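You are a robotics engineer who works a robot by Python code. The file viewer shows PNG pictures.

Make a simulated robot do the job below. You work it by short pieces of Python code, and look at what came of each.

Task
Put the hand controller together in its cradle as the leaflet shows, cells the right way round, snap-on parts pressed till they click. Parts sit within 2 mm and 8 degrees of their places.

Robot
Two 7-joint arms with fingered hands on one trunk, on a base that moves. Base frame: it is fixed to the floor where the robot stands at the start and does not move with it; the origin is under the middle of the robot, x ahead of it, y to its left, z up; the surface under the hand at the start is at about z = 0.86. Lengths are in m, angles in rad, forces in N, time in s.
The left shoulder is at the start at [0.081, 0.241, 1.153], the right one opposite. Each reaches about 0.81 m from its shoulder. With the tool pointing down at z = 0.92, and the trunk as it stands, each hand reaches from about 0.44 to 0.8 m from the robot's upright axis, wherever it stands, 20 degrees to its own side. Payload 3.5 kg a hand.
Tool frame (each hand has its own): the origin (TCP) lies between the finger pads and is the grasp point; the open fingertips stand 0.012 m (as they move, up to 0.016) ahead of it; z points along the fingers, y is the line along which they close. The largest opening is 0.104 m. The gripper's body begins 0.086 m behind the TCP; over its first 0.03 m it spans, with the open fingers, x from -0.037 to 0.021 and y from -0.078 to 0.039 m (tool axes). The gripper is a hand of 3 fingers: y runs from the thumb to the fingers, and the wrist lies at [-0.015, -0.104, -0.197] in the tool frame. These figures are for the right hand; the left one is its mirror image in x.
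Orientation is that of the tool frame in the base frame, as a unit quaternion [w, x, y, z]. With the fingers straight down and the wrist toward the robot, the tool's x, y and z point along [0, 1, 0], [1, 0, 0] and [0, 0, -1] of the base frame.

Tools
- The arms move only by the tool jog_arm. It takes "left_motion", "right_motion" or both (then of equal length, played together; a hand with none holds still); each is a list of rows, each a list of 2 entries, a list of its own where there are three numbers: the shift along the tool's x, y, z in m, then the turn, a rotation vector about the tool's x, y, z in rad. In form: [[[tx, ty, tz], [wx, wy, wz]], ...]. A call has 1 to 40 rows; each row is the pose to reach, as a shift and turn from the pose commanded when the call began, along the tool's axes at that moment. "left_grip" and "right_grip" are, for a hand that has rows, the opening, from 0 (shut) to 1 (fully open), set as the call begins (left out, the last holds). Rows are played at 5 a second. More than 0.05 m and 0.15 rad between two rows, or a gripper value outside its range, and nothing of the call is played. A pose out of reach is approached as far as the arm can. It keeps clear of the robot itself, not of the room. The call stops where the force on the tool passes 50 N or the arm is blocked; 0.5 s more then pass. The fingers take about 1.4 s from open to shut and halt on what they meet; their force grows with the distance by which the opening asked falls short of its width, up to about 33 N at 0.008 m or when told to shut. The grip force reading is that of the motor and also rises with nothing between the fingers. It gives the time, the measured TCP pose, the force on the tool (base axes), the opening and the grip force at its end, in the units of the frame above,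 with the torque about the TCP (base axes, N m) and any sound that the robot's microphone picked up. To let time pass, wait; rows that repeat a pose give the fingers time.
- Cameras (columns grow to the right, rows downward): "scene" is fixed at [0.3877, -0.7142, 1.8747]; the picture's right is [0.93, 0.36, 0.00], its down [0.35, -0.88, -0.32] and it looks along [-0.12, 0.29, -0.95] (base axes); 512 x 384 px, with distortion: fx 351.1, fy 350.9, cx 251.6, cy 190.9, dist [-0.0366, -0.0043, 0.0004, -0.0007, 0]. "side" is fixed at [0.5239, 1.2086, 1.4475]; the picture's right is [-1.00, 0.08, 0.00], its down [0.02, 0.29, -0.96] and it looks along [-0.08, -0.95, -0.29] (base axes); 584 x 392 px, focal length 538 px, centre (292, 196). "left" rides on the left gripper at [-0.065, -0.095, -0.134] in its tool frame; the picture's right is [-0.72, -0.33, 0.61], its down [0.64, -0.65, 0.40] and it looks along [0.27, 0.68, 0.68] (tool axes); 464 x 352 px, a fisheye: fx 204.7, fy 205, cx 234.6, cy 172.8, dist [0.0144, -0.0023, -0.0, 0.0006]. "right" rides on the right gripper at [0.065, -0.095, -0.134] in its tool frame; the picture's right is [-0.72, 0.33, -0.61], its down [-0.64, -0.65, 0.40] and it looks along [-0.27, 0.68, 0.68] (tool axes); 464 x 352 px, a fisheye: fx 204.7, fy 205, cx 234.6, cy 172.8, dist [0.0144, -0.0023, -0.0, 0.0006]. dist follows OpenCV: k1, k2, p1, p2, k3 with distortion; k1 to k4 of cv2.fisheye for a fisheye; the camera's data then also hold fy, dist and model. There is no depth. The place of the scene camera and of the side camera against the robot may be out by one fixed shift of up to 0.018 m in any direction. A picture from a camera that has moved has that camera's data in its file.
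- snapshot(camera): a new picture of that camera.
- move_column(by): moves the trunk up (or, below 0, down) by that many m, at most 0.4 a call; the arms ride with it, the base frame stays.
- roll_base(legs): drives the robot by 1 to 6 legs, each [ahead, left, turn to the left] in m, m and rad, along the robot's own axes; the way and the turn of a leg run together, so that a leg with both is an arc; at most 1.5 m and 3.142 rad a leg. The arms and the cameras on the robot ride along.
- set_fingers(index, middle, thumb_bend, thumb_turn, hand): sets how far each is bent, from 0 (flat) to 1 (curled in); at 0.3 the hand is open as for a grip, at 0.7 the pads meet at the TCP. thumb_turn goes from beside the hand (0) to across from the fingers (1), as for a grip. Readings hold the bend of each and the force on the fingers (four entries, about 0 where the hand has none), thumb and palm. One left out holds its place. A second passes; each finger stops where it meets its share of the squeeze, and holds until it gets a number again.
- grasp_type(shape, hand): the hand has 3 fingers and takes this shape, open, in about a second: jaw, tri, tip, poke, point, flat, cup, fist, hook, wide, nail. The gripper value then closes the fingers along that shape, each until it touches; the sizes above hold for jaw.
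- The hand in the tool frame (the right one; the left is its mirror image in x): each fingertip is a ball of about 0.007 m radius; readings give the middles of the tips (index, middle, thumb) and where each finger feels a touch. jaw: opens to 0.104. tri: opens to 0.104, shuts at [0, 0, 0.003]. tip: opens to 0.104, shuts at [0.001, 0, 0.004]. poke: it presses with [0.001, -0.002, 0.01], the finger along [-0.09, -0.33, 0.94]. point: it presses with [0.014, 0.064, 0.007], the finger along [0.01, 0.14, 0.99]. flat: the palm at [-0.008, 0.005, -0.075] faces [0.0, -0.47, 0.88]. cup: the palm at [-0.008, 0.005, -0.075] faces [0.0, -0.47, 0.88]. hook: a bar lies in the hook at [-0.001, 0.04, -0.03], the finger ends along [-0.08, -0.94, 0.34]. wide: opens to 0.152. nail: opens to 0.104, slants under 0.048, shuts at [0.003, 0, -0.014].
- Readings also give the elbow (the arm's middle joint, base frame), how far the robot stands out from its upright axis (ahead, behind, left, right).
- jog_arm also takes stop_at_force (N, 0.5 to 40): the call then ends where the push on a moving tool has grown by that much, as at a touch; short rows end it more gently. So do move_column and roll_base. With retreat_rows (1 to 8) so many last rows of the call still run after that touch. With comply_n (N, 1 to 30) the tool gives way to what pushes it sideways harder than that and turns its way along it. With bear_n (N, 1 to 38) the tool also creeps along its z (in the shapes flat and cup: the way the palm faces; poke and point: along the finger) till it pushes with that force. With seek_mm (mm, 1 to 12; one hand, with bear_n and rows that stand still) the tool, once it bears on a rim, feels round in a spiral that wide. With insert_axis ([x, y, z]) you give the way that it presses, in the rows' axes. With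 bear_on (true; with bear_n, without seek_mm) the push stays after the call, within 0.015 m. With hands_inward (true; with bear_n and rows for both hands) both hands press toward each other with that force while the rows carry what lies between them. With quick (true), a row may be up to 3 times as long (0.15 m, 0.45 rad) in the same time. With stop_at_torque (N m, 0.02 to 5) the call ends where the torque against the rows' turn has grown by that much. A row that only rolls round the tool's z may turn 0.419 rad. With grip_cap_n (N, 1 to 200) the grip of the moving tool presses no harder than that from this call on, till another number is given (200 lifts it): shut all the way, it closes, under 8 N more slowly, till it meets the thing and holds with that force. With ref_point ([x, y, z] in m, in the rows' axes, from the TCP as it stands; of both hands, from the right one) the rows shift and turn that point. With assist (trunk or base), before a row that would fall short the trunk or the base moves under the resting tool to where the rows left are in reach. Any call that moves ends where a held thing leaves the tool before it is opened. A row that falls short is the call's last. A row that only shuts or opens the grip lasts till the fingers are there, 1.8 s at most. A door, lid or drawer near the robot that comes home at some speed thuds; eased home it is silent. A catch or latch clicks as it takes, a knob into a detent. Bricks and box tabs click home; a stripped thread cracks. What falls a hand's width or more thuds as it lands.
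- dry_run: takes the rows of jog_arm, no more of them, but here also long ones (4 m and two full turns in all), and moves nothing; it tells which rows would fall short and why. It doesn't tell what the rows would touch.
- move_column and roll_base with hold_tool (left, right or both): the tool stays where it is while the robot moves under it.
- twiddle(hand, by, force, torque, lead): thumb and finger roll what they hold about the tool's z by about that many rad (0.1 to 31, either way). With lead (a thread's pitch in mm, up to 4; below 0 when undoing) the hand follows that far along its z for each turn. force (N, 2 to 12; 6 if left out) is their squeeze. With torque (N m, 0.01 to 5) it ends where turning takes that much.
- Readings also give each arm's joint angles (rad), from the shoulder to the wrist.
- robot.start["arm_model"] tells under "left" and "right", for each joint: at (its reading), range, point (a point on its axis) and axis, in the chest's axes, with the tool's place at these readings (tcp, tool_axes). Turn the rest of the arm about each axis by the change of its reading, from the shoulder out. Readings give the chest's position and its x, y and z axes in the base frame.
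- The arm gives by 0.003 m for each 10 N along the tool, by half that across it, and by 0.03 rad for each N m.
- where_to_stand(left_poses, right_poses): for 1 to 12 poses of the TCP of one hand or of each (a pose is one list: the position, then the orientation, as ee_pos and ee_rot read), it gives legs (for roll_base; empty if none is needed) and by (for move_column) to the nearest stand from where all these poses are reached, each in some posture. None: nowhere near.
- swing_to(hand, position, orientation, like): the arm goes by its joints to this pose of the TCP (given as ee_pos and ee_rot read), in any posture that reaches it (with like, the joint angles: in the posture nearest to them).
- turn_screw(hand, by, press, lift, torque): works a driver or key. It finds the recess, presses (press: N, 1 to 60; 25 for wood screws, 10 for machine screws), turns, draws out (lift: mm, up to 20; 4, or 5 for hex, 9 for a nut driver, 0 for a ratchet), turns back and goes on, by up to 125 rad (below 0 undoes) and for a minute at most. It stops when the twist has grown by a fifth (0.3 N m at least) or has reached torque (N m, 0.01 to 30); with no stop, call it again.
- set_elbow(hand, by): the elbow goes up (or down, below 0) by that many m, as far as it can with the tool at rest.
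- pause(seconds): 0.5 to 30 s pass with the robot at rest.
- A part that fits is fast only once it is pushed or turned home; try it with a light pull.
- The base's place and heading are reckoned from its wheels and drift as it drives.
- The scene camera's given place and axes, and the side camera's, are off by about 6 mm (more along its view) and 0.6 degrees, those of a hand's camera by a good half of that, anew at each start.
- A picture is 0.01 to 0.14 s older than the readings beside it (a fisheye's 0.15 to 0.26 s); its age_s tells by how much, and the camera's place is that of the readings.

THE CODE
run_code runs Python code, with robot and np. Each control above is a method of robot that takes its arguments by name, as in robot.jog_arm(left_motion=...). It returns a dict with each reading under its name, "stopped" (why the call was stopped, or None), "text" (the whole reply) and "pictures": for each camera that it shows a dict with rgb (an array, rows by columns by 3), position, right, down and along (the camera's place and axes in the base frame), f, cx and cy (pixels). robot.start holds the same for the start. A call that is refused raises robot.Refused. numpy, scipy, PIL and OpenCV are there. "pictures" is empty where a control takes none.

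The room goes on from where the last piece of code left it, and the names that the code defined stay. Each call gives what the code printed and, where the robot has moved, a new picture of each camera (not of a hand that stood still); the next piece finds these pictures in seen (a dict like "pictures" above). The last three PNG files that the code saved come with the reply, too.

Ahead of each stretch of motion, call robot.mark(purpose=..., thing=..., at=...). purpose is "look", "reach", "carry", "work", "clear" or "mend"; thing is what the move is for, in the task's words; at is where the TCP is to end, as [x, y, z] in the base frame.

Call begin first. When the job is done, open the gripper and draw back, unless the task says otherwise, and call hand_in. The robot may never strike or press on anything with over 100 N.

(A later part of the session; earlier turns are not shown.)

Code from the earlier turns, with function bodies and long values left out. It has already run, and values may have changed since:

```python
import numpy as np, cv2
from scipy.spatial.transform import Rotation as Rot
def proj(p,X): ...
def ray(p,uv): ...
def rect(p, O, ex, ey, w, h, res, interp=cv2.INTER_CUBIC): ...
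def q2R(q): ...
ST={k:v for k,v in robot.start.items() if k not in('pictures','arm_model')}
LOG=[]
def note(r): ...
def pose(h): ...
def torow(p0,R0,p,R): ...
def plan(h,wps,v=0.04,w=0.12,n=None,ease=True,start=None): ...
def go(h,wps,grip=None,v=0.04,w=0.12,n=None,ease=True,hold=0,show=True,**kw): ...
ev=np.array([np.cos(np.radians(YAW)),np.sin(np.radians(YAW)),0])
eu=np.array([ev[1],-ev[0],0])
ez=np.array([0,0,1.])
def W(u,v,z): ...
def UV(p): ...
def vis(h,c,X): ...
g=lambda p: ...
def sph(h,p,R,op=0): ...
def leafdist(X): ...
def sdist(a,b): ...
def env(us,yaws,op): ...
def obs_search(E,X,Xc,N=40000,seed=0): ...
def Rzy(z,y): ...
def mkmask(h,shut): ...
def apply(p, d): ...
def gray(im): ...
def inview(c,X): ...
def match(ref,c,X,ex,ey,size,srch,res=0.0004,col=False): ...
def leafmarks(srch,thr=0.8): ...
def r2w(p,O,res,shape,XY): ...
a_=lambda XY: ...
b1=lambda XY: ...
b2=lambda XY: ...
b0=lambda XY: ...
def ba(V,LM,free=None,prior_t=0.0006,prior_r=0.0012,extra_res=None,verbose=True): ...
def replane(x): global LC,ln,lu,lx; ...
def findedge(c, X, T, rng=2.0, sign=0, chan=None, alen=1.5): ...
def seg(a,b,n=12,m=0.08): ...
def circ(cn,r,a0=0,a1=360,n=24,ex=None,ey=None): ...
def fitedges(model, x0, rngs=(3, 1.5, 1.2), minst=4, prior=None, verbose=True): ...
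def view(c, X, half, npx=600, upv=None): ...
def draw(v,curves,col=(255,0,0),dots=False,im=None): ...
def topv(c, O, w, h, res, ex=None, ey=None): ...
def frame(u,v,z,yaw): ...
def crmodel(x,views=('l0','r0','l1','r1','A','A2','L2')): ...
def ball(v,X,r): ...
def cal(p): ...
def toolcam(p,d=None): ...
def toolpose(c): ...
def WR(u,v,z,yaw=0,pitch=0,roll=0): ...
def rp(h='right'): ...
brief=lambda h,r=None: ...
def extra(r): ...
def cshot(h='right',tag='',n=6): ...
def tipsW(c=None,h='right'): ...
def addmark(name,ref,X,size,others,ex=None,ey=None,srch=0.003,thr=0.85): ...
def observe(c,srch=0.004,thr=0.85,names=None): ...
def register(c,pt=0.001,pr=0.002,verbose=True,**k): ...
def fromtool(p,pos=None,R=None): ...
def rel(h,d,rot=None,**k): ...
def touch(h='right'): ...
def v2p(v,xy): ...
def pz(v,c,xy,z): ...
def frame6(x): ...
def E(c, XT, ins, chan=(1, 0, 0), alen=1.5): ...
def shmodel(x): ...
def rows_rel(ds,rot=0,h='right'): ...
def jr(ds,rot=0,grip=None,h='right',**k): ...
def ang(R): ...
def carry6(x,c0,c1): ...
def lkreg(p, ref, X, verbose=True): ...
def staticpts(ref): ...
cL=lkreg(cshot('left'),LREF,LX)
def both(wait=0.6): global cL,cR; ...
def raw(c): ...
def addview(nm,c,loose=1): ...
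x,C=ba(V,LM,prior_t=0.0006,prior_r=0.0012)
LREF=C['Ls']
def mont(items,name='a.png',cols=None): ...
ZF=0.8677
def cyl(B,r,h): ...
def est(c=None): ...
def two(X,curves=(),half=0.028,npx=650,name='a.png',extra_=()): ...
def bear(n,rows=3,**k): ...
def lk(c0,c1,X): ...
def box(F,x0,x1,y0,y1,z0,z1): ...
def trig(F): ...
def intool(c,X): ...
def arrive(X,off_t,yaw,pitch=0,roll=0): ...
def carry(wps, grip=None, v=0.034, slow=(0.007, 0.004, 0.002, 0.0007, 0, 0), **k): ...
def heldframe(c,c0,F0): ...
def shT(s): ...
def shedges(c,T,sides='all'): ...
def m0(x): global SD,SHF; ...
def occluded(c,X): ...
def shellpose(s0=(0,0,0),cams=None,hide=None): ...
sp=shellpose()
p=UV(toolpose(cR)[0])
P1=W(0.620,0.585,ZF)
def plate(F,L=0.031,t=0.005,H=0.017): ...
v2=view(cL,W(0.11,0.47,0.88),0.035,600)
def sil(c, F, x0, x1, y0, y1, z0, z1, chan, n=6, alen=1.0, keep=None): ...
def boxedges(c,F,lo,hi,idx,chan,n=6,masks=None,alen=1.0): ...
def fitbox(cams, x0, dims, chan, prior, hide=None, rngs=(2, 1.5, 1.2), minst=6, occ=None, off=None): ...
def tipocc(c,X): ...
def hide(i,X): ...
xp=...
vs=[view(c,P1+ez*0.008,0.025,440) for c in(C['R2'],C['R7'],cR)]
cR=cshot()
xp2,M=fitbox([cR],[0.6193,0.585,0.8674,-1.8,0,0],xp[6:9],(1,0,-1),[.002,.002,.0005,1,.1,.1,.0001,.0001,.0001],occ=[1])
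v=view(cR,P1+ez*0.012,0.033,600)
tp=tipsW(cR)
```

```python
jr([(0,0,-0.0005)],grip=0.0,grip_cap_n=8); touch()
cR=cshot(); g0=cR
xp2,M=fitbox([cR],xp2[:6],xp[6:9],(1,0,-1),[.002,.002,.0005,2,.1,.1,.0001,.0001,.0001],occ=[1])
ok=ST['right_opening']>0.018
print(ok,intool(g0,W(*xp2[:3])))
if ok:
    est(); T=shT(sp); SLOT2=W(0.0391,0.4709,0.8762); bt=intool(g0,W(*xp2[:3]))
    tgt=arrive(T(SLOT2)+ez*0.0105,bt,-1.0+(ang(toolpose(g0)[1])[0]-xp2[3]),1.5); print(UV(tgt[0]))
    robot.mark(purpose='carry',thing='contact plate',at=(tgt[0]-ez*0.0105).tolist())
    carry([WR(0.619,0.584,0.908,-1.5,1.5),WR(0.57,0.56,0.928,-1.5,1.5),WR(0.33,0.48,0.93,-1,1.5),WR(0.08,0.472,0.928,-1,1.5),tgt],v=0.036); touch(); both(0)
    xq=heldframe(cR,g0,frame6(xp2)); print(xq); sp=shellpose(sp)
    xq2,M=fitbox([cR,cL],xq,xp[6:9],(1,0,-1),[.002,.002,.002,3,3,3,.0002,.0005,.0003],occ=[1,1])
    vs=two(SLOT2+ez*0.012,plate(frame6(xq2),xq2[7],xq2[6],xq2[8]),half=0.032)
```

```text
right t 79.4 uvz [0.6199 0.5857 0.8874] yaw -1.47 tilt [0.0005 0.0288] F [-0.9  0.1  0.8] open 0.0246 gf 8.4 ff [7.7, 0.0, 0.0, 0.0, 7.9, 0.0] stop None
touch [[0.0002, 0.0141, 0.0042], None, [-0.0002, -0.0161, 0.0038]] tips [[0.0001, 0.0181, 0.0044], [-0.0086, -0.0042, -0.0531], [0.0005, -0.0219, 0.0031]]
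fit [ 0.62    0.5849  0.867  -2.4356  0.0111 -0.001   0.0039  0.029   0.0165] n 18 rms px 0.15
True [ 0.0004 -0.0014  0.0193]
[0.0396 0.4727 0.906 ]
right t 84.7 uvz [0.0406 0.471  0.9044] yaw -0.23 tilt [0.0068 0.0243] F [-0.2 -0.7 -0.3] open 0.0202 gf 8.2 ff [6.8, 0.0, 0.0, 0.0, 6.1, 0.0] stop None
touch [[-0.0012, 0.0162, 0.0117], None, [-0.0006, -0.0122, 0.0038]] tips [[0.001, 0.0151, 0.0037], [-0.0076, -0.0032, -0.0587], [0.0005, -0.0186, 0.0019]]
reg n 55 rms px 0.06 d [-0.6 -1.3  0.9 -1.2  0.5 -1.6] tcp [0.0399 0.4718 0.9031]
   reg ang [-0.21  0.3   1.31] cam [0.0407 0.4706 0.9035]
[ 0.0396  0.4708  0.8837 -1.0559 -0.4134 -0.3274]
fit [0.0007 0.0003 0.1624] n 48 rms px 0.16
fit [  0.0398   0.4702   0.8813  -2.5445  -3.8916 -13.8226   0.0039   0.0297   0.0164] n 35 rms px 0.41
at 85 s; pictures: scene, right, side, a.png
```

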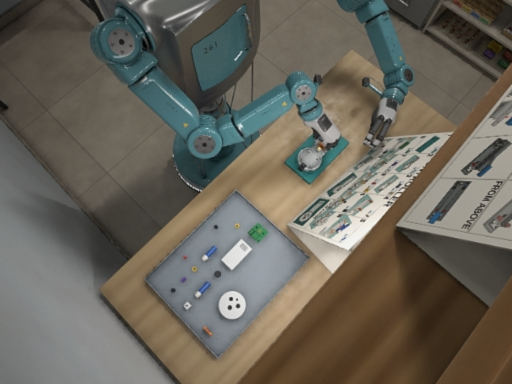

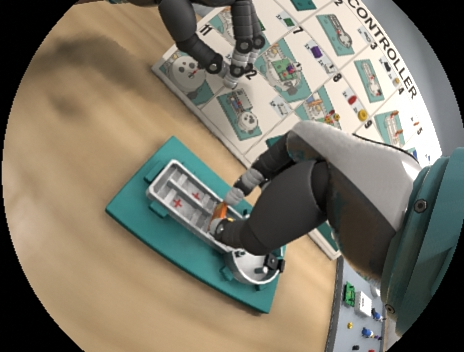

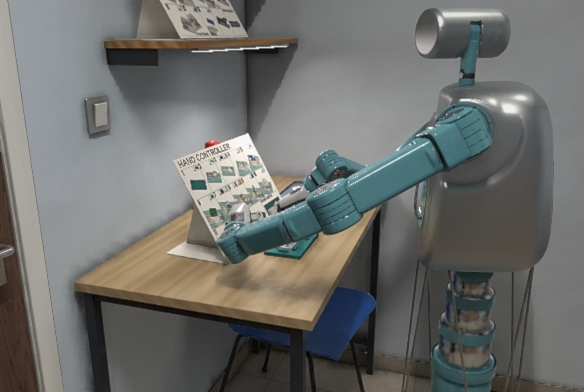

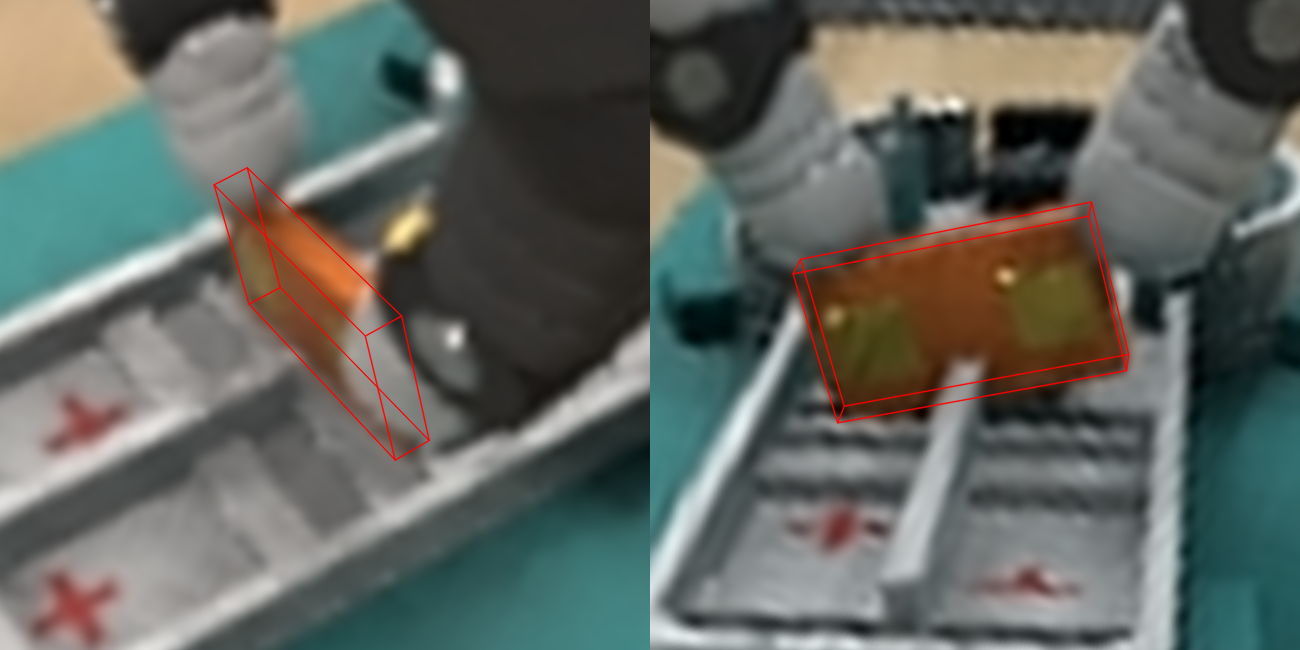

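```python
both(0)
def hide(i,X):
    q=UV(X)
    return (abs(q[:,1]-0.471)<0.003)&(q[:,2]<0.887) if i==1 else np.zeros(len(X),bool)
xq3=np.array([0.0398,0.4702,0.8805,-1,0,-14])
for it in range(2): xq3,M=fitbox([cR,cL],xq3[:6],[0.004,0.0295,0.0165],(1,-0.5,-0.5),[.003,.003,.003,8,8,8,.0001,.0002,.0002],hide,occ=[1,1],rngs=(2.5,1.5,1.2),minst=4)
F=frame6(xq3); print('far bot',UV(F(0,.0148,0)),'near bot',UV(F(0,-.0148,0)),'far top',UV(F(0,.0148,.0165)),'near top',UV(F(0,-.0148,.0165))); print(UV(tipsW(cR)))
T=shT(sp); ribs=[T(np.array([W(u,0.453,z),W(u+0.0007,0.489,z)])) for u in(0.0353,0.0423) for z in(0.8792,)]
vs=[view(c,SLOT2+ez*0.012,0.028,650) for c in(cR,cL)]
mont([draw(v,[m[1] for m in M if m[0] is v['src']],dots=True,im=draw(v,ribs,(0,255,0))) for v in vs])
```

```text
reg n 55 rms px 0.06 d [-0.6 -1.3  0.9 -1.2  0.6 -1.6] tcp [0.0399 0.4718 0.9031]
   reg ang [-0.21  0.3   1.31] cam [0.0407 0.4706 0.9035]
fit [  0.0398   0.4702   0.8811  -2.3287  -1.8884 -14.2602   0.004    0.0297   0.0165] n 37 rms px 0.17
fit [  0.0398   0.4702   0.8811  -2.3249  -1.9061 -14.2495   0.004    0.0297   0.0165] n 37 rms px 0.17
far bot [0.0404 0.4845 0.8775] near bot [0.0392 0.4558 0.8847] far top [0.0399 0.4886 0.8935] near top [0.0387 0.4599 0.9007]
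[[0.0389 0.487  0.8997]
 [0.0472 0.4672 0.9617]
 [0.0393 0.4532 0.9007]]
at 85 s; pictures: a.png
```

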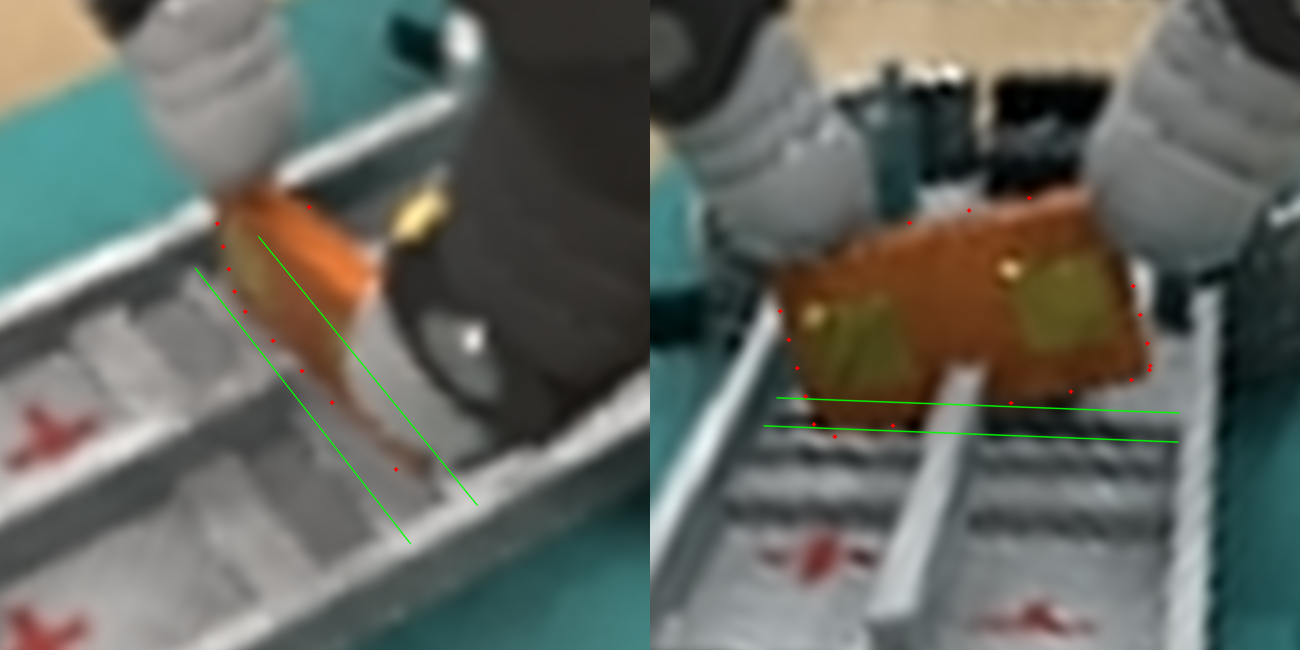

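```python
def rows_to(xa,xb,n,c=None,tail=1):
    # rows that take a held part from pose xa to xb (pose6), hand pose from the registered picture
    p,R=toolpose(cR if c is None else c); Fa=frame6(xa); out=[]
    for t in list(np.arange(1,n+1)/n)+[1]*tail:
        t=t*t*(3-2*t) if n>3 else t
        Fb=frame6(np.array(xa[:6])*(1-t)+np.array(xb[:6])*t); D=Fb.R@Fa.R.T; out.append(torow(p,R,Fb.O+D@(p-Fa.O),D@R))
    return out
robot.mark(purpose='mend',thing='contact plate',at=W(0.0398,0.471,0.897).tolist())
xb=[0.0398,0.4712,0.8768,-1.0,0,0]
r=note(robot.jog_arm(right_motion=rows_to(xq3,xb,5),stop_at_force=3)); rp(); extra(r); touch(); both(0)
xq4=np.array(xb)
for it in range(2): xq4,M=fitbox([cR,cL],xq4[:6],[0.004,0.0297,0.0165],(1,-0.5,-0.5),[.003,.003,.003,8,8,8,.0001,.0002,.0002],lambda i,X:hide(i,X)|(UV(X)[:,2]<0.8815),occ=[1,1],rngs=(2.5,1.5,1.2),minst=4)
vs=[view(c,SLOT2+ez*0.010,0.028,650) for c in(cR,cL)]
mont([draw(v,[m[1] for m in M if m[0] is v['src']],dots=True) for v in vs])
```

```text
right t 86.2 uvz [0.0407 0.4666 0.8986] yaw 0.89 tilt [-0.0333  0.2665] F [-0.2 -1.4  2. ] open 0.0204 gf 7.8 ff [6.9, 0.1, 0.0, 0.1, 8.0, 0.0] stop None
touch [[-0.0007, 0.0166, 0.0121], None, [0.0009, -0.0143, 0.0054]] tips [[0.001, 0.0151, 0.0037], [-0.0076, -0.0032, -0.0587], [0.0005, -0.0186, 0.0019]]
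reg n 60 rms px 0.09 d [ 0.5  0.4  1.7 -1.4 -1.5 -1.5] tcp [0.0407 0.4676 0.8988]
   reg ang [ 0.95 -1.94 15.17] cam [0.0397 0.4665 0.8997]
fit [ 0.0394  0.4715  0.8783 -2.3324 -2.2446  1.8988  0.004   0.0298  0.0165] n 19 rms px 0.14
fit [ 0.0384  0.4714  0.8784 -4.4624  1.1909  1.5504  0.004   0.0298  0.0165] n 21 rms px 0.13
at 86 s; pictures: scene, right, side, a.png
```

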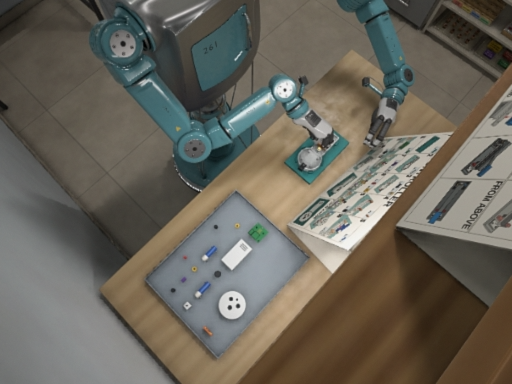

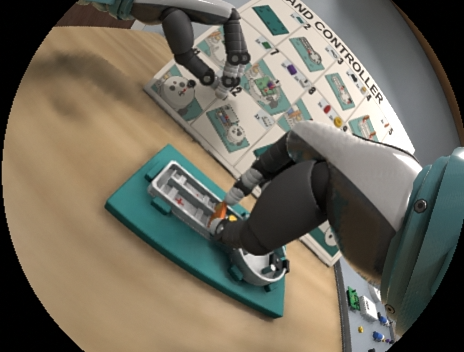

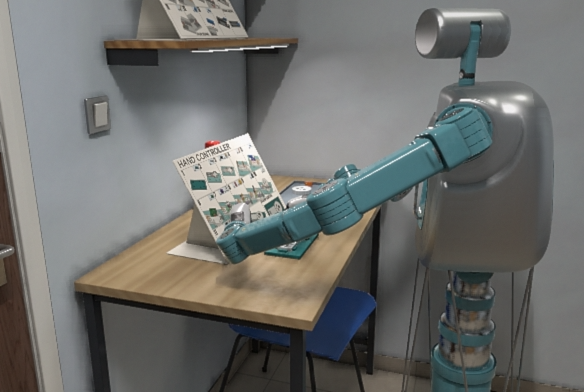

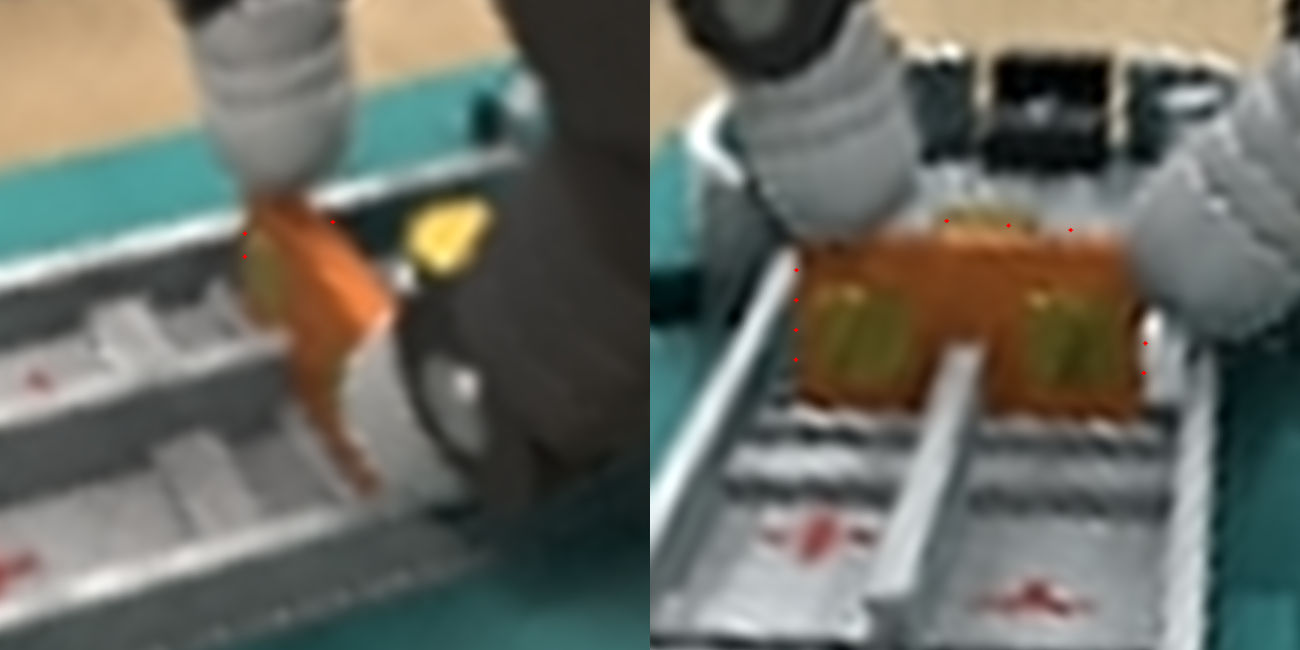

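```python
robot.mark(purpose='work',thing='contact plate',at=W(0.04,0.467,0.897).tolist())
p,R=pose('right'); ax=(R.T@-ez).tolist()
r=jr([(0,0,0)]*5,bear_n=5,insert_axis=ax); touch(); both(0)
vs=[view(c,SLOT2+ez*0.010,0.028,550) for c in(cR,cL)]; T=shT(sp)
Fp=frame6([0.0398,0.4712,0.8762,-1,0,0]); mont([draw(v,plate(Fp,0.0297,0.004,0.0165)) for v in vs])
```

```text
right t 87.4 uvz [0.041  0.4662 0.8985] yaw 0.70 tilt [-0.0362  0.2686] F [0.4 0.5 4.2] open 0.0194 gf 7.5 ff [8.6, 0.0, 0.1, 0.0, 12.2, 0.1] stop None
touch [[-0.0013, 0.0158, 0.0116], None, [0.0021, -0.0148, 0.0055]] tips [[-0.0002, 0.0144, 0.0039], [-0.0076, -0.0032, -0.0587], [0.0019, -0.0167, 0.0023]]
reg n 60 rms px 0.12 d [-0.   0.4  1.2 -0.1  0.1  0.7] tcp [0.0406 0.4669 0.8988]
   reg ang [ 0.83 -2.07 15.23] cam [0.04   0.4661 0.8997]
at 87 s; pictures: scene, side, a.png
```

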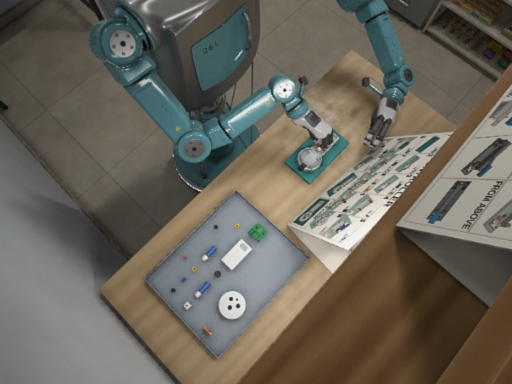

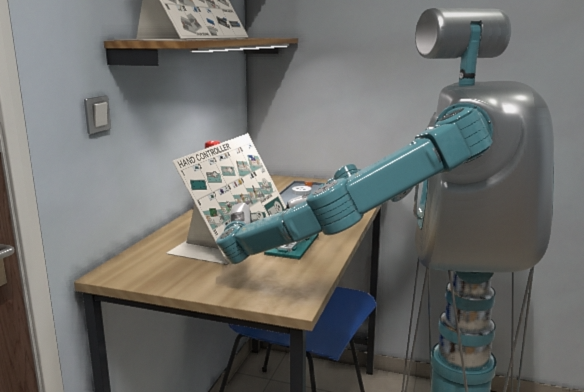

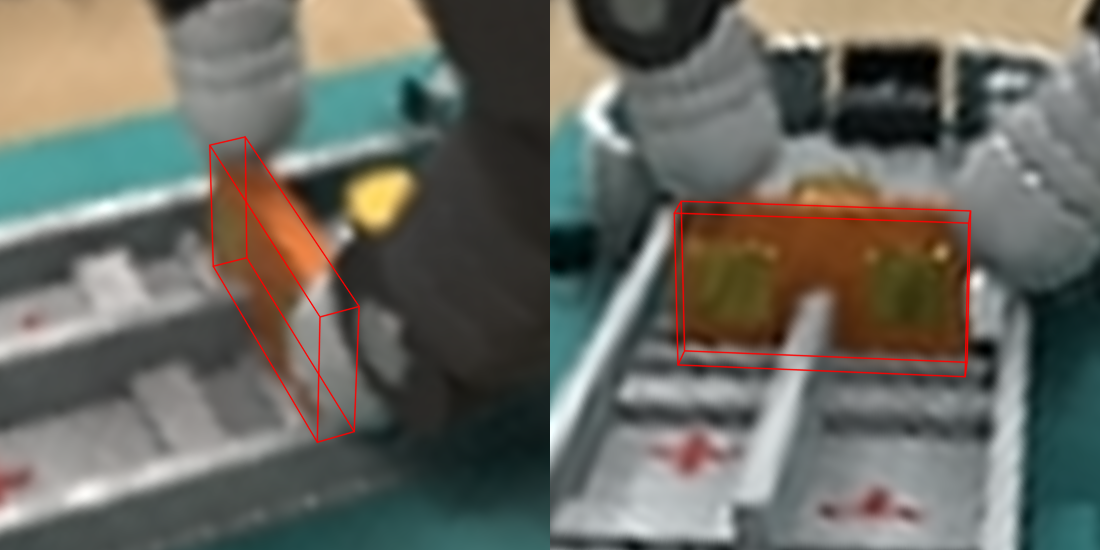

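```python
sp=shellpose(sp); T=shT(sp)
# ribs from the empty shell: two views
va=topv(C['Rs'],W(0.03,0.471,0.8762),0.05,0.045,0.00008); vb=view(LREF,W(0.039,0.471,0.877),(0.025,0.0225),625)
vc=view(cR,W(0.039,0.468,0.882),(0.022,0.0198),625); vd=view(cL,W(0.039,0.471,0.884),(0.025,0.0225),625)
mont([va,vb,vc,vd],cols=2)
```

```text
fit [ 0.0007 -0.0001 -0.12  ] n 42 rms px 0.16
at 87 s; pictures: a.png
```

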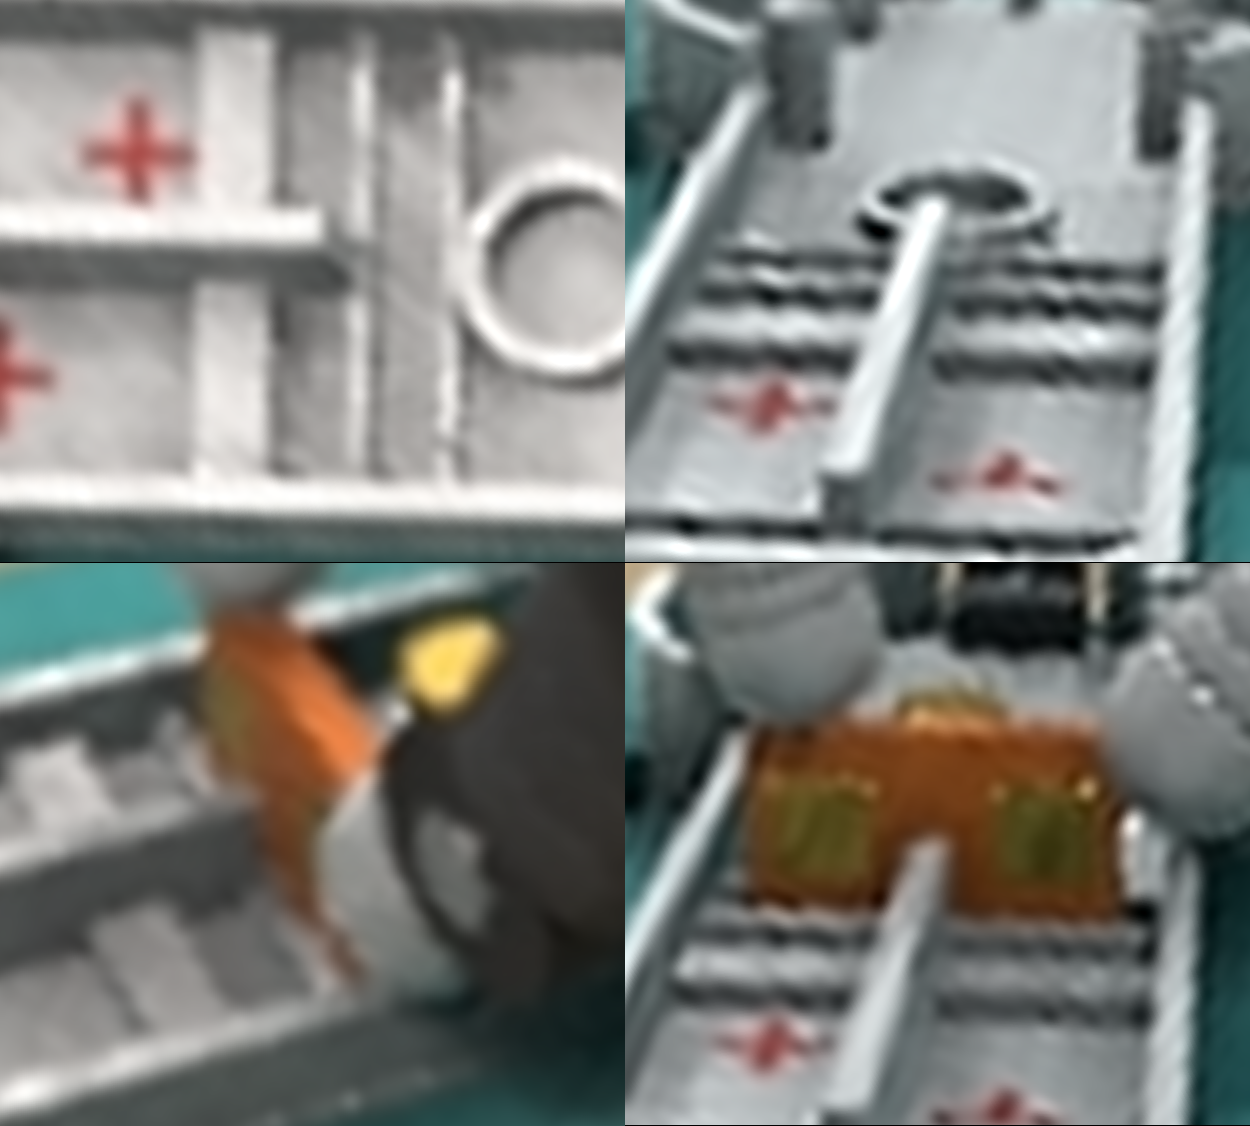

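```python
jr([(0,0,0.0015,0),(-0.0011,0,0.002,0.6),(-0.0011,0,0.001,0.8)])
p,R=pose('right'); ax=(R.T@-ez).tolist()
r=jr([(0,0,0)]*6,bear_n=5,insert_axis=ax); touch(); both(0)
vs=[view(c,SLOT2+ez*0.010,0.028,550) for c in(cR,cL)]
Fp=frame6([0.0389,0.4712,0.8762,-1,0,0]); mont([draw(v,plate(Fp,0.0297,0.004,0.0165)) for v in vs])
```

```text
right t 88.3 uvz [0.0384 0.467  0.8983] yaw 1.39 tilt [-0.0372  0.2656] F [ 1.7 -0.1  4.3] open 0.0191 gf 8.3 ff [7.7, 0.0, 0.0, 0.0, 10.8, 0.1] stop None
right t 89.7 uvz [0.0385 0.467  0.8983] yaw 1.39 tilt [-0.0372  0.2656] F [ 0.  -0.3  4.5] open 0.0191 gf 7.4 ff [7.6, 0.0, 0.0, 0.0, 11.3, 0.0] stop None
touch [[-0.0014, 0.0161, 0.0114], None, [0.0025, -0.015, 0.0076]] tips [[-0.0002, 0.0144, 0.0039], [-0.0076, -0.0032, -0.0587], [-0.0003, -0.018, 0.0021]]
reg n 57 rms px 0.08 d [ 0.5  0.1  0.8 -0.5  0.7 -1.2] tcp [0.039  0.4674 0.899 ]
   reg ang [ 1.53 -2.28 15.19] cam [0.0382 0.4667 0.899 ]
at 90 s; pictures: scene, side, a.png
```

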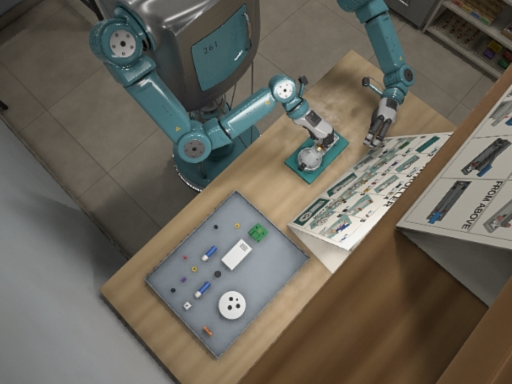

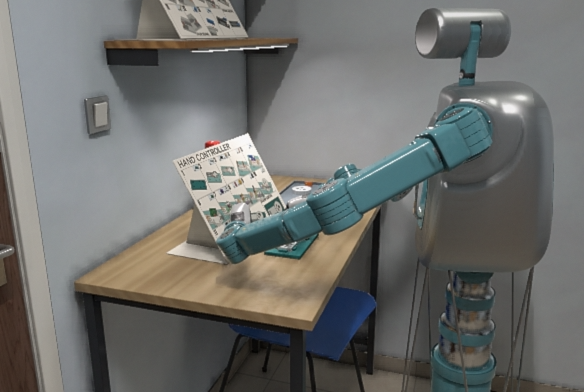

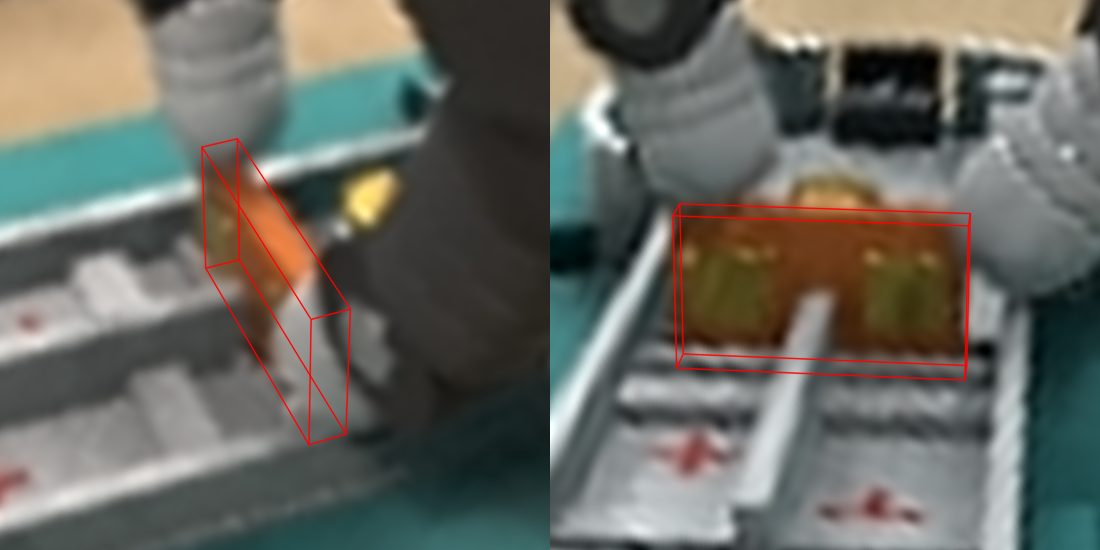

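```python
robot.mark(purpose='clear',thing='contact plate',at=W(0.1,0.47,0.92).tolist())
jr([(0.0003,0,0.0012),(0.0006,0,0.002)])
jr([(0,0,0),(0,0,0),(0,0,0.0005)],grip=0.38)
p=UV(pose('right')[0])
go('right',[WR(p[0],p[1]+0.001,0.912,0.5,12),WR(0.07,0.474,0.924,0,6),WR(0.175,0.485,0.922,-1,1.5)],v=0.028,hold=2); both(0); sp=shellpose(sp); T=shT(sp)
ca=T(W(0.0382,0.4709,0.8762)); Fp=frame6(np.r_[UV(ca),-1.17+sp[2],0,0])
vs=[view(c,SLOT2+ez*0.008,0.028,650) for c in(cR,cL)]
mont([v['rgb'] for v in vs]+[draw(v,plate(Fp,0.0297,0.004,0.0165)) for v in vs],cols=2)
```

```text
right t 90.2 uvz [0.0386 0.467  0.8984] yaw 1.39 tilt [-0.0372  0.2656] F [0.1 0.1 3. ] open 0.0191 gf 8.0 ff [7.3, 0.0, 0.1, 0.0, 9.5, 0.0] stop None
right t 91.8 uvz [0.0388 0.4667 0.898 ] yaw 1.42 tilt [-0.0339  0.2636] F [-0.1  0.6  0.1] open 0.0406 gf 0.0 ff [0.0, 0.0, 0.1, 0.0, 0.0, 0.0] stop None
right t 93.9 uvz [0.1733 0.4847 0.9233] yaw -0.59 tilt [-0.0081  0.0273] F [ 0.2  0.1 -0.4] open 0.0403 gf 0.1 ff [0.0, 0.0, 0.0, 0.0, 0.0, 0.0] stop None
reg n 62 rms px 0.13 d [ 0.8 -0.5  0.   1.9  3.  -1.6] tcp [0.1745 0.4861 0.9228]
   reg ang [-0.57 -0.46  1.85] cam [0.1741 0.4851 0.9217]
fit [0.0007 0.0006 0.2531] n 74 rms px 0.11
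at 94 s; pictures: scene, right, side, a.png
```

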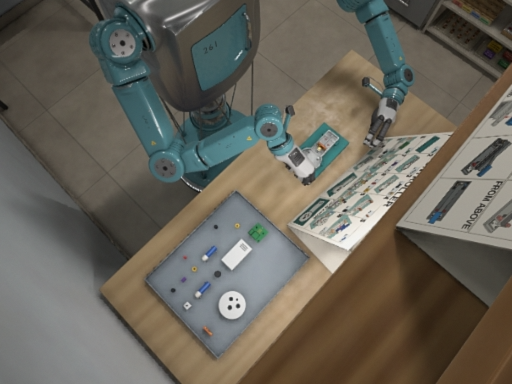

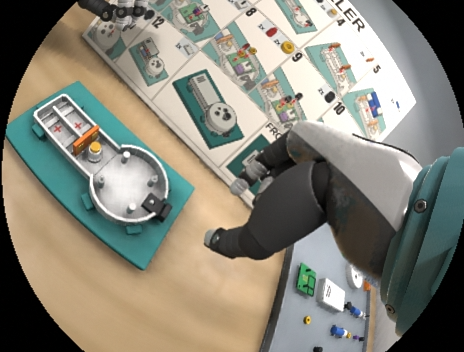

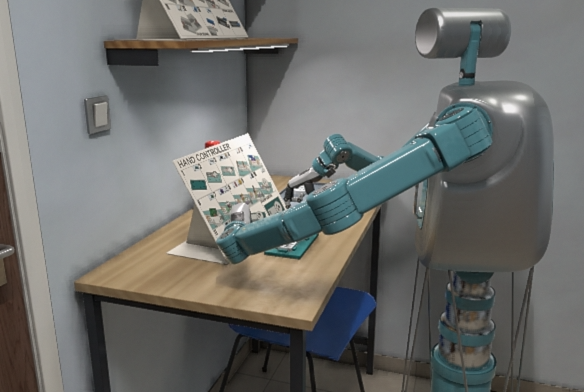

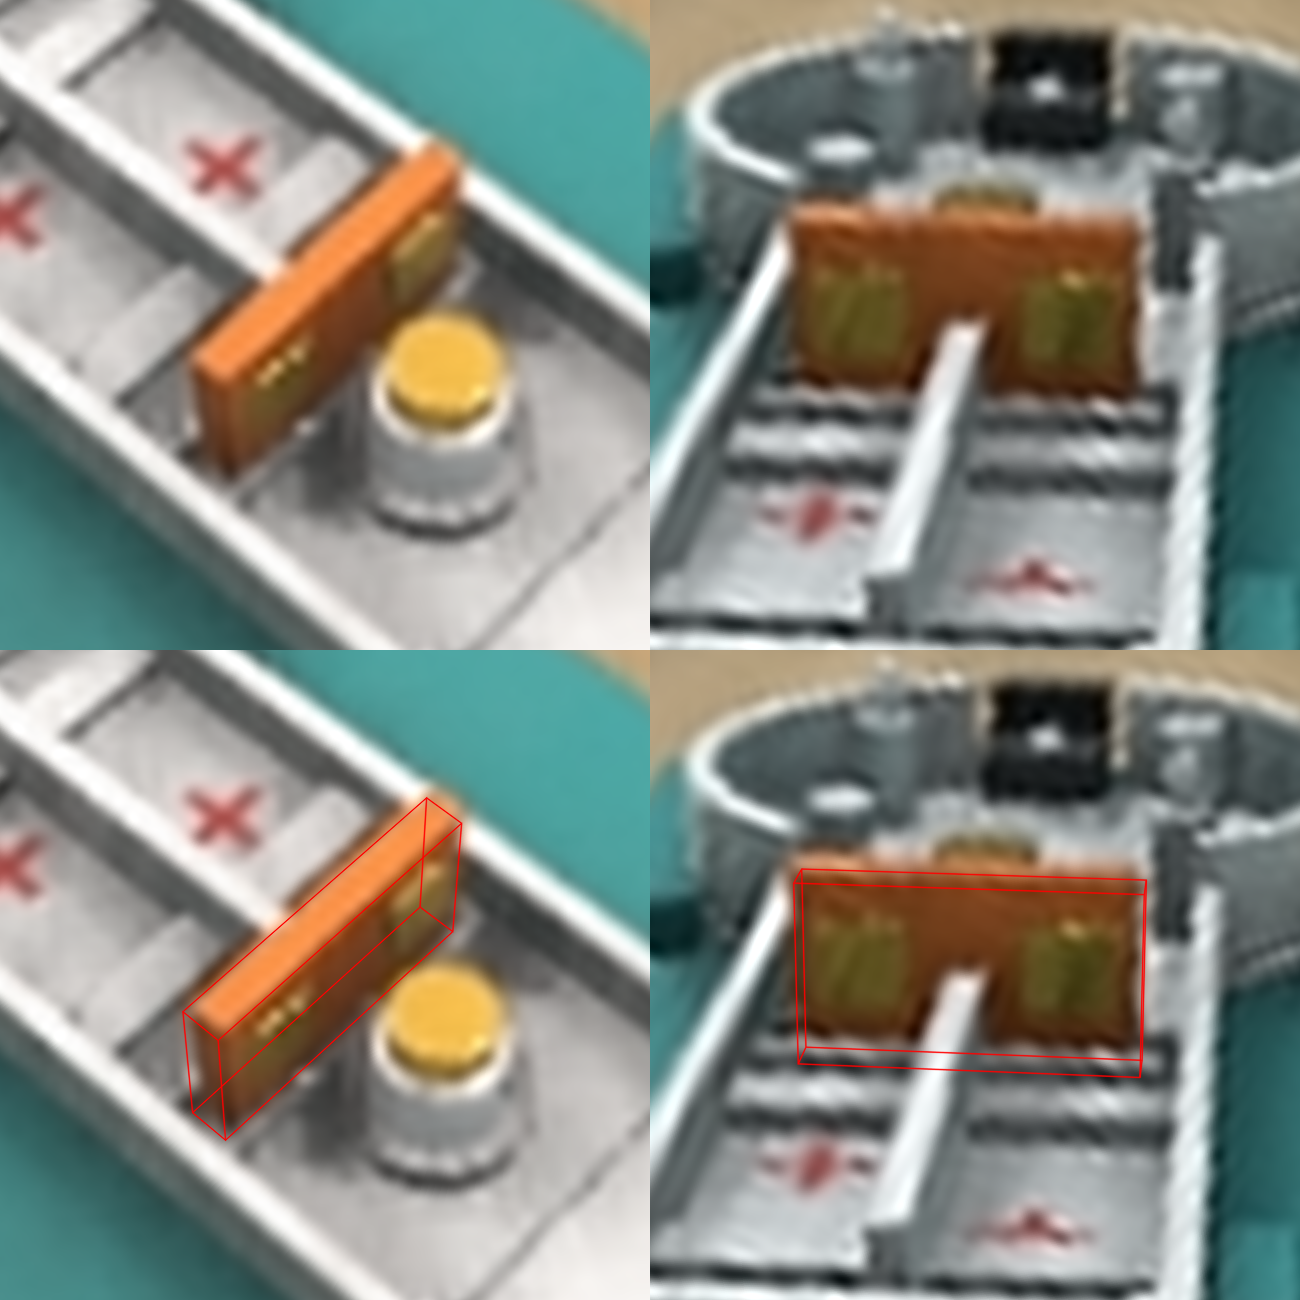

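```python
PL2=(cR,cL)
def hide(i,X):
    q=UV(X); return (q[:,2]<0.8815)|((abs(q[:,1]-0.4715)<0.007)&(i==1))
x_,M=fitbox([cR,cL],[0.039,0.472,0.877,-1,0,0],[0.004,0.0297,0.0165],(1,0,-1),[.003,.003,.003,8,8,8,.0003,.0004,.0001],hide,rngs=(2,1.5,1.2),minst=4)
print('in shell frame',(SHF.R.T@(W(*x_[:3])-(T(SHF.O)))*1000).round(1))
# pads, seated and in the tray
def blob(c,X,ex,ey,half,fn,res=0.0001):
    im=rect(c,X,ex,ey,2*half,2*half,res); w=np.clip(fn(im),0,None); n=im.shape[0]; a=(np.arange(n)-(n-1)/2)*res
    return proj(c,X+ex*(w.sum(0)@a)/w.sum()+ey*(w.sum(1)@a)/w.sum())
padf=lambda im:(im[...,1]/(im[...,0]+1)-0.7).clip(0,0.15)*(im[...,2]<0.6*im[...,0])
for dv in(-0.009,0.009):
    uv=blob(cL,W(0.037,0.472+dv,0.885),ev,ez,0.006,padf); d=ray(cL,uv); print('seated pad',UV(cL['position']+d*(x_[0]-0.0022-cL['position']@eu)/(d@eu)))
for dv in(-0.009,0.009):
    c=C['R2']; uv=blob(c,W(0.6177,0.5854+dv,0.876),ev,ez,0.006,padf); d=ray(c,uv); print('tray pad',UV(c['position']+d*(0.6175-c['position']@eu)/(d@eu)))
```

```text
fit [ 0.0391  0.4718  0.8777  0.6369 -0.1281  0.3473  0.0035  0.0295  0.0165] n 39 rms px 0.18
in shell frame [-56.6   0.3   4.1]
seated pad [0.0369 0.4627 0.8856]
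seated pad [0.0369 0.4808 0.8854]
tray pad [0.6175 0.5767 0.8756]
tray pad [0.6175 0.5958 0.8756]
at 94 s; pictures: none, as the robot has not moved
```

```python
lib9=r'''
CH={'Q':np.eye(3),'S':[]}
def Rcmd():
    return Rot.from_matrix(np.array(CH['S'][-40:])).mean().as_matrix()@CH['Q']
def jog(rows,grip=None,**k):
    # rows were made in the axes of pose('right'); re-express them in the commanded axes
    R0=pose('right')[1]
    if not CH['S']: CH['S'].append(R0.copy())
    M=Rcmd().T@R0; rr=[[[float(a) for a in M@np.array(t)],[float(a) for a in M@np.array(w)]] for t,w in rows]
    if grip is not None: k['right_grip']=float(grip)
    if 'insert_axis' in k: k['insert_axis']=[float(a) for a in M@np.array(k['insert_axis'])]
    r=note(robot.jog_arm(right_motion=rr,**k)); R1=pose('right')[1]; Q=CH['Q']@Rot.from_rotvec(rr[-1][1]).as_matrix()
    if Rot.from_matrix((Rcmd()@CH['Q'].T@Q).T@R1).magnitude()>0.02 or (r['stopped'] and np.linalg.norm(rr[-1][1])>0.02):
        Q=CH['Q']@Rcmd().T@R1; print('   (chain reset)')
    CH['Q']=Q; CH['S'].append(R1@Q.T); rp(); extra(r); return r
def rp(h='right'):
    p,R=pose(h); f=ST[h+'_finger forces']
    print('t',ST['t'],'uvz',UV(p),'ang',ang(R).round(1),'F',UV(np.array(ST[h+'_wrist_force'])).round(1),'open',ST[h+'_opening'],'ff',f[0],f[1],f[4],'STOP' if ST.get('stopped') else '')
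def extra(r):
    for l in r['text'].split('\n'):
        k=l.split(':')[0]
        if not(k.startswith('left_') or k.startswith('right_') or 'joints allow' in k or k in('t','trunk travel left (down, up)','robot x, y, heading','stands out','chest position','chest axes')): print('   |',l[:150])
def gor(wps,grip=None,v=0.04,w=0.13,n=None,ease=True,hold=0,**k):
    rows=plan('right',wps,v,w,n,ease); return jog(rows+[rows[-1]]*hold,grip,**k)
def jr(ds,rot=0,grip=None,**k): return jog(rows_rel(ds,rot),grip,**k)
def carry(wps,grip=None,v=0.034,w=0.13,slow=(0.007,0.004,0.002,0.0007,0,0),**k):
    p0,R0=pose('right'); pe,Re=wps[-1]
    return jog(plan('right',wps[:-1]+[(pe+ez*0.011,Re)],v,w)+[torow(p0,R0,pe+ez*d,Re) for d in slow],grip,**k)
def press(n,rows=6,d=(0,0,0),**k): return jr([d]*rows,bear_n=n,insert_axis=(pose('right')[1].T@-ez).tolist(),**k)
def blend(c):
    # no landmarks: mean of the camera's place and the hand's reading
    p,R=toolpose(c); q,Q=np.array(c['st']['right_ee_pos']),q2R(c['st']['right_ee_rot'])
    return fromtool(c,p*0.6+q*0.4,Rot.from_matrix(np.array([R,R,Q])).mean().as_matrix())
def touch(h='right'):
    t=LOG[-1].get(h+'_touch'); tp=ST[h+'_fingertips']; print('   touch',t,'tips',tp[0],tp[2] ,tp[1] if ST[h+'_shape'] in('jaw','tri','wide') else '')
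'''
open('lib9.py','w').write(lib9); exec(lib9)
est(); P2=W(0.648,0.5843,ZF)
robot.mark(purpose='reach',thing='contact plate',at=(P2+ez*0.0163).tolist())
carry([WR(0.33,0.492,0.927,-1,1),WR(0.61,0.573,0.922,-1.6,0.8),WR(0.648,0.585,0.900,-1.6,0.8)],v=0.038); touch()
cR=blend(cshot()); P2h=cR; print(UV(toolpose(cR)[0]),UV(tipsW(cR))[[0,2]])
xp2,M=fitbox([cR],[0.648,0.5843,ZF,-1.8,0,0],xp[6:9],(1,0,-1),[.002,.002,.0003,2,.1,.1,.0001,.0001,.0001],occ=[1],rngs=(3,2,1.2))
v=view(cR,P2+ez*0.012,0.033,600); mont([draw(v,[m[1] for m in M],dots=True)])
```

```text
t 98.2 uvz [0.647  0.5828 0.9027] ang [-1.6  0.3  0.9] F [0.4 0.1 0.6] open 0.0403 ff 0.0 0.0 0.0 
   touch None tips [-0.0001, 0.0274, 0.0034] [0.0002, -0.0278, 0.0035] 
[0.6483 0.5825 0.903 ] [[0.6491 0.6099 0.9001]
 [0.6473 0.5547 0.8991]]
fit [ 0.6477  0.5853  0.8676 -2.3225  0.0144 -0.002   0.0039  0.0289  0.0165] n 32 rms px 0.23
at 98 s; pictures: scene, right, side, a.png
```

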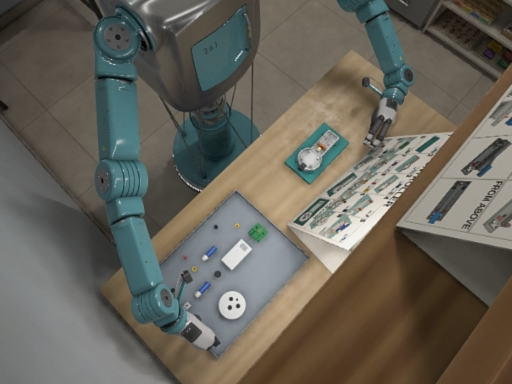

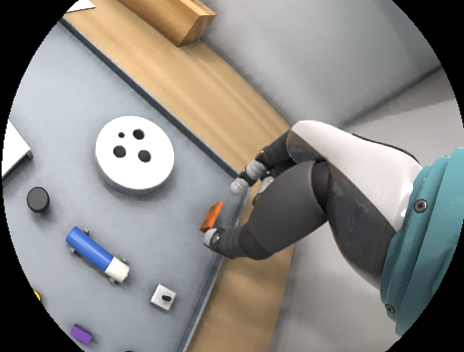

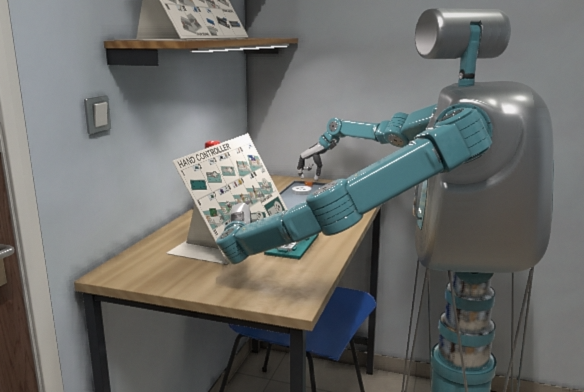

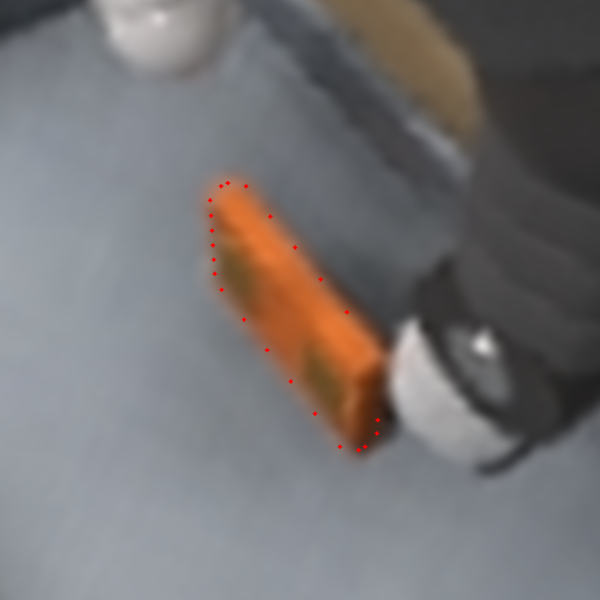

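```python
est()
gor([WR(0.6477,0.586,0.894,-2,0.8),WR(0.6477,0.586,0.8835,-2,0.8)],v=0.008)
jr([(0,0,0)],grip=0.0,grip_cap_n=5.5); touch()
cR=blend(cshot()); g0=cR
xp2,M=fitbox([cR],xp2[:6],xp[6:9],(1,0,-1),[.002,.002,.0005,2,.1,.1,.0001,.0001,.0001],occ=[1])
bt=intool(g0,W(*xp2[:3])); print(bt)
def SL(x,y,z): return shT(sp)(SHF(x/1000,y/1000,z/1000))   # shell coordinates in mm
if ST['right_opening']>0.02 and abs(bt[2]-0.016)<0.0025:
    est(); SLOT1=SL(-112.7,0,4.0); yaw=-1.17+sp[2]
    tgt=arrive(SLOT1+ez*0.0115,bt,yaw+(ang(toolpose(g0)[1])[0]-xp2[3]),0.8); print(UV(tgt[0]))
    robot.mark(purpose='carry',thing='contact plate',at=(tgt[0]-ez*0.0115).tolist())
    carry([WR(0.647,0.585,0.906,-2,0.8),WR(0.60,0.565,0.926,-1.5,0.8),WR(0.33,0.48,0.93,-1,0.8),WR(0.03,0.473,0.929,-1,0.8),tgt],v=0.04); touch(); both(0)
    xq=heldframe(cR,g0,frame6(xp2)); print(xq); sp=shellpose(sp); print('slot',UV(SL(-112.7,0,4.0)))
    xq2,M=fitbox([cR,cL],xq,[0.004,0.0297,0.0165],(1,0,-1),[.002,.002,.002,3,3,3,.0002,.0003,.0003],occ=[1,1])
    vs=two(SLOT1+ez*0.012,plate(frame6(xq2),xq2[7],xq2[6],xq2[8]),half=0.032)
```

```text
t 99.6 uvz [0.649  0.5852 0.8831] ang [-2.1 -0.2  0.5] F [-0.5  0.2  0.1] open 0.0403 ff 0.1 0.0 0.0 
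t 101.0 uvz [0.6491 0.5852 0.8832] ang [-2.1 -0.2  0.5] F [-0.1  0.3 -1. ] open 0.0228 ff 6.0 0.1 6.2 
   touch [[0.0008, 0.017, 0.0042], None, [-0.0002, -0.0137, 0.0032]] tips [0.0004, 0.0203, 0.0049] [0.0, -0.0199, 0.0031] 
fit [ 0.6502  0.5863  0.8678 -2.8715  0.0219 -0.0004  0.0039  0.029   0.0165] n 18 rms px 0.17
[-0.0003  0.0011  0.0152]
[-0.0173  0.4707  0.9044]
t 106.5 uvz [-0.0175  0.4752  0.9024] ang [-0.5  0.1  0.9] F [-0.4  0.1 -0.4] open 0.0224 ff 5.8 0.1 5.9 
   touch [[-0.0003, 0.0164, 0.0036], None, [-0.0003, -0.0136, 0.0025]] tips [0.0004, 0.0203, 0.0049] [0.0, -0.0199, 0.0031] 
reg n 44 rms px 0.07 d [-0.1 -0.3  1.3 -0.8 -1.4  0.4] tcp [-0.0184  0.4745  0.9021]
   reg ang [-0.43 -0.02  0.82] cam [-0.0184  0.4736  0.9031]
[-0.0181  0.4758  0.8869 -1.1448 -0.1095  0.3483]
fit [ 0.0007  0.0001 -0.1631] n 24 rms px 0.17
slot [-0.0169  0.4724  0.8776]
fit [-0.0176  0.476   0.8862 -0.6858  0.2389 -0.2628  0.004   0.0297  0.0165] n 31 rms px 0.08
at 106 s; pictures: scene, right, side, a.png
```

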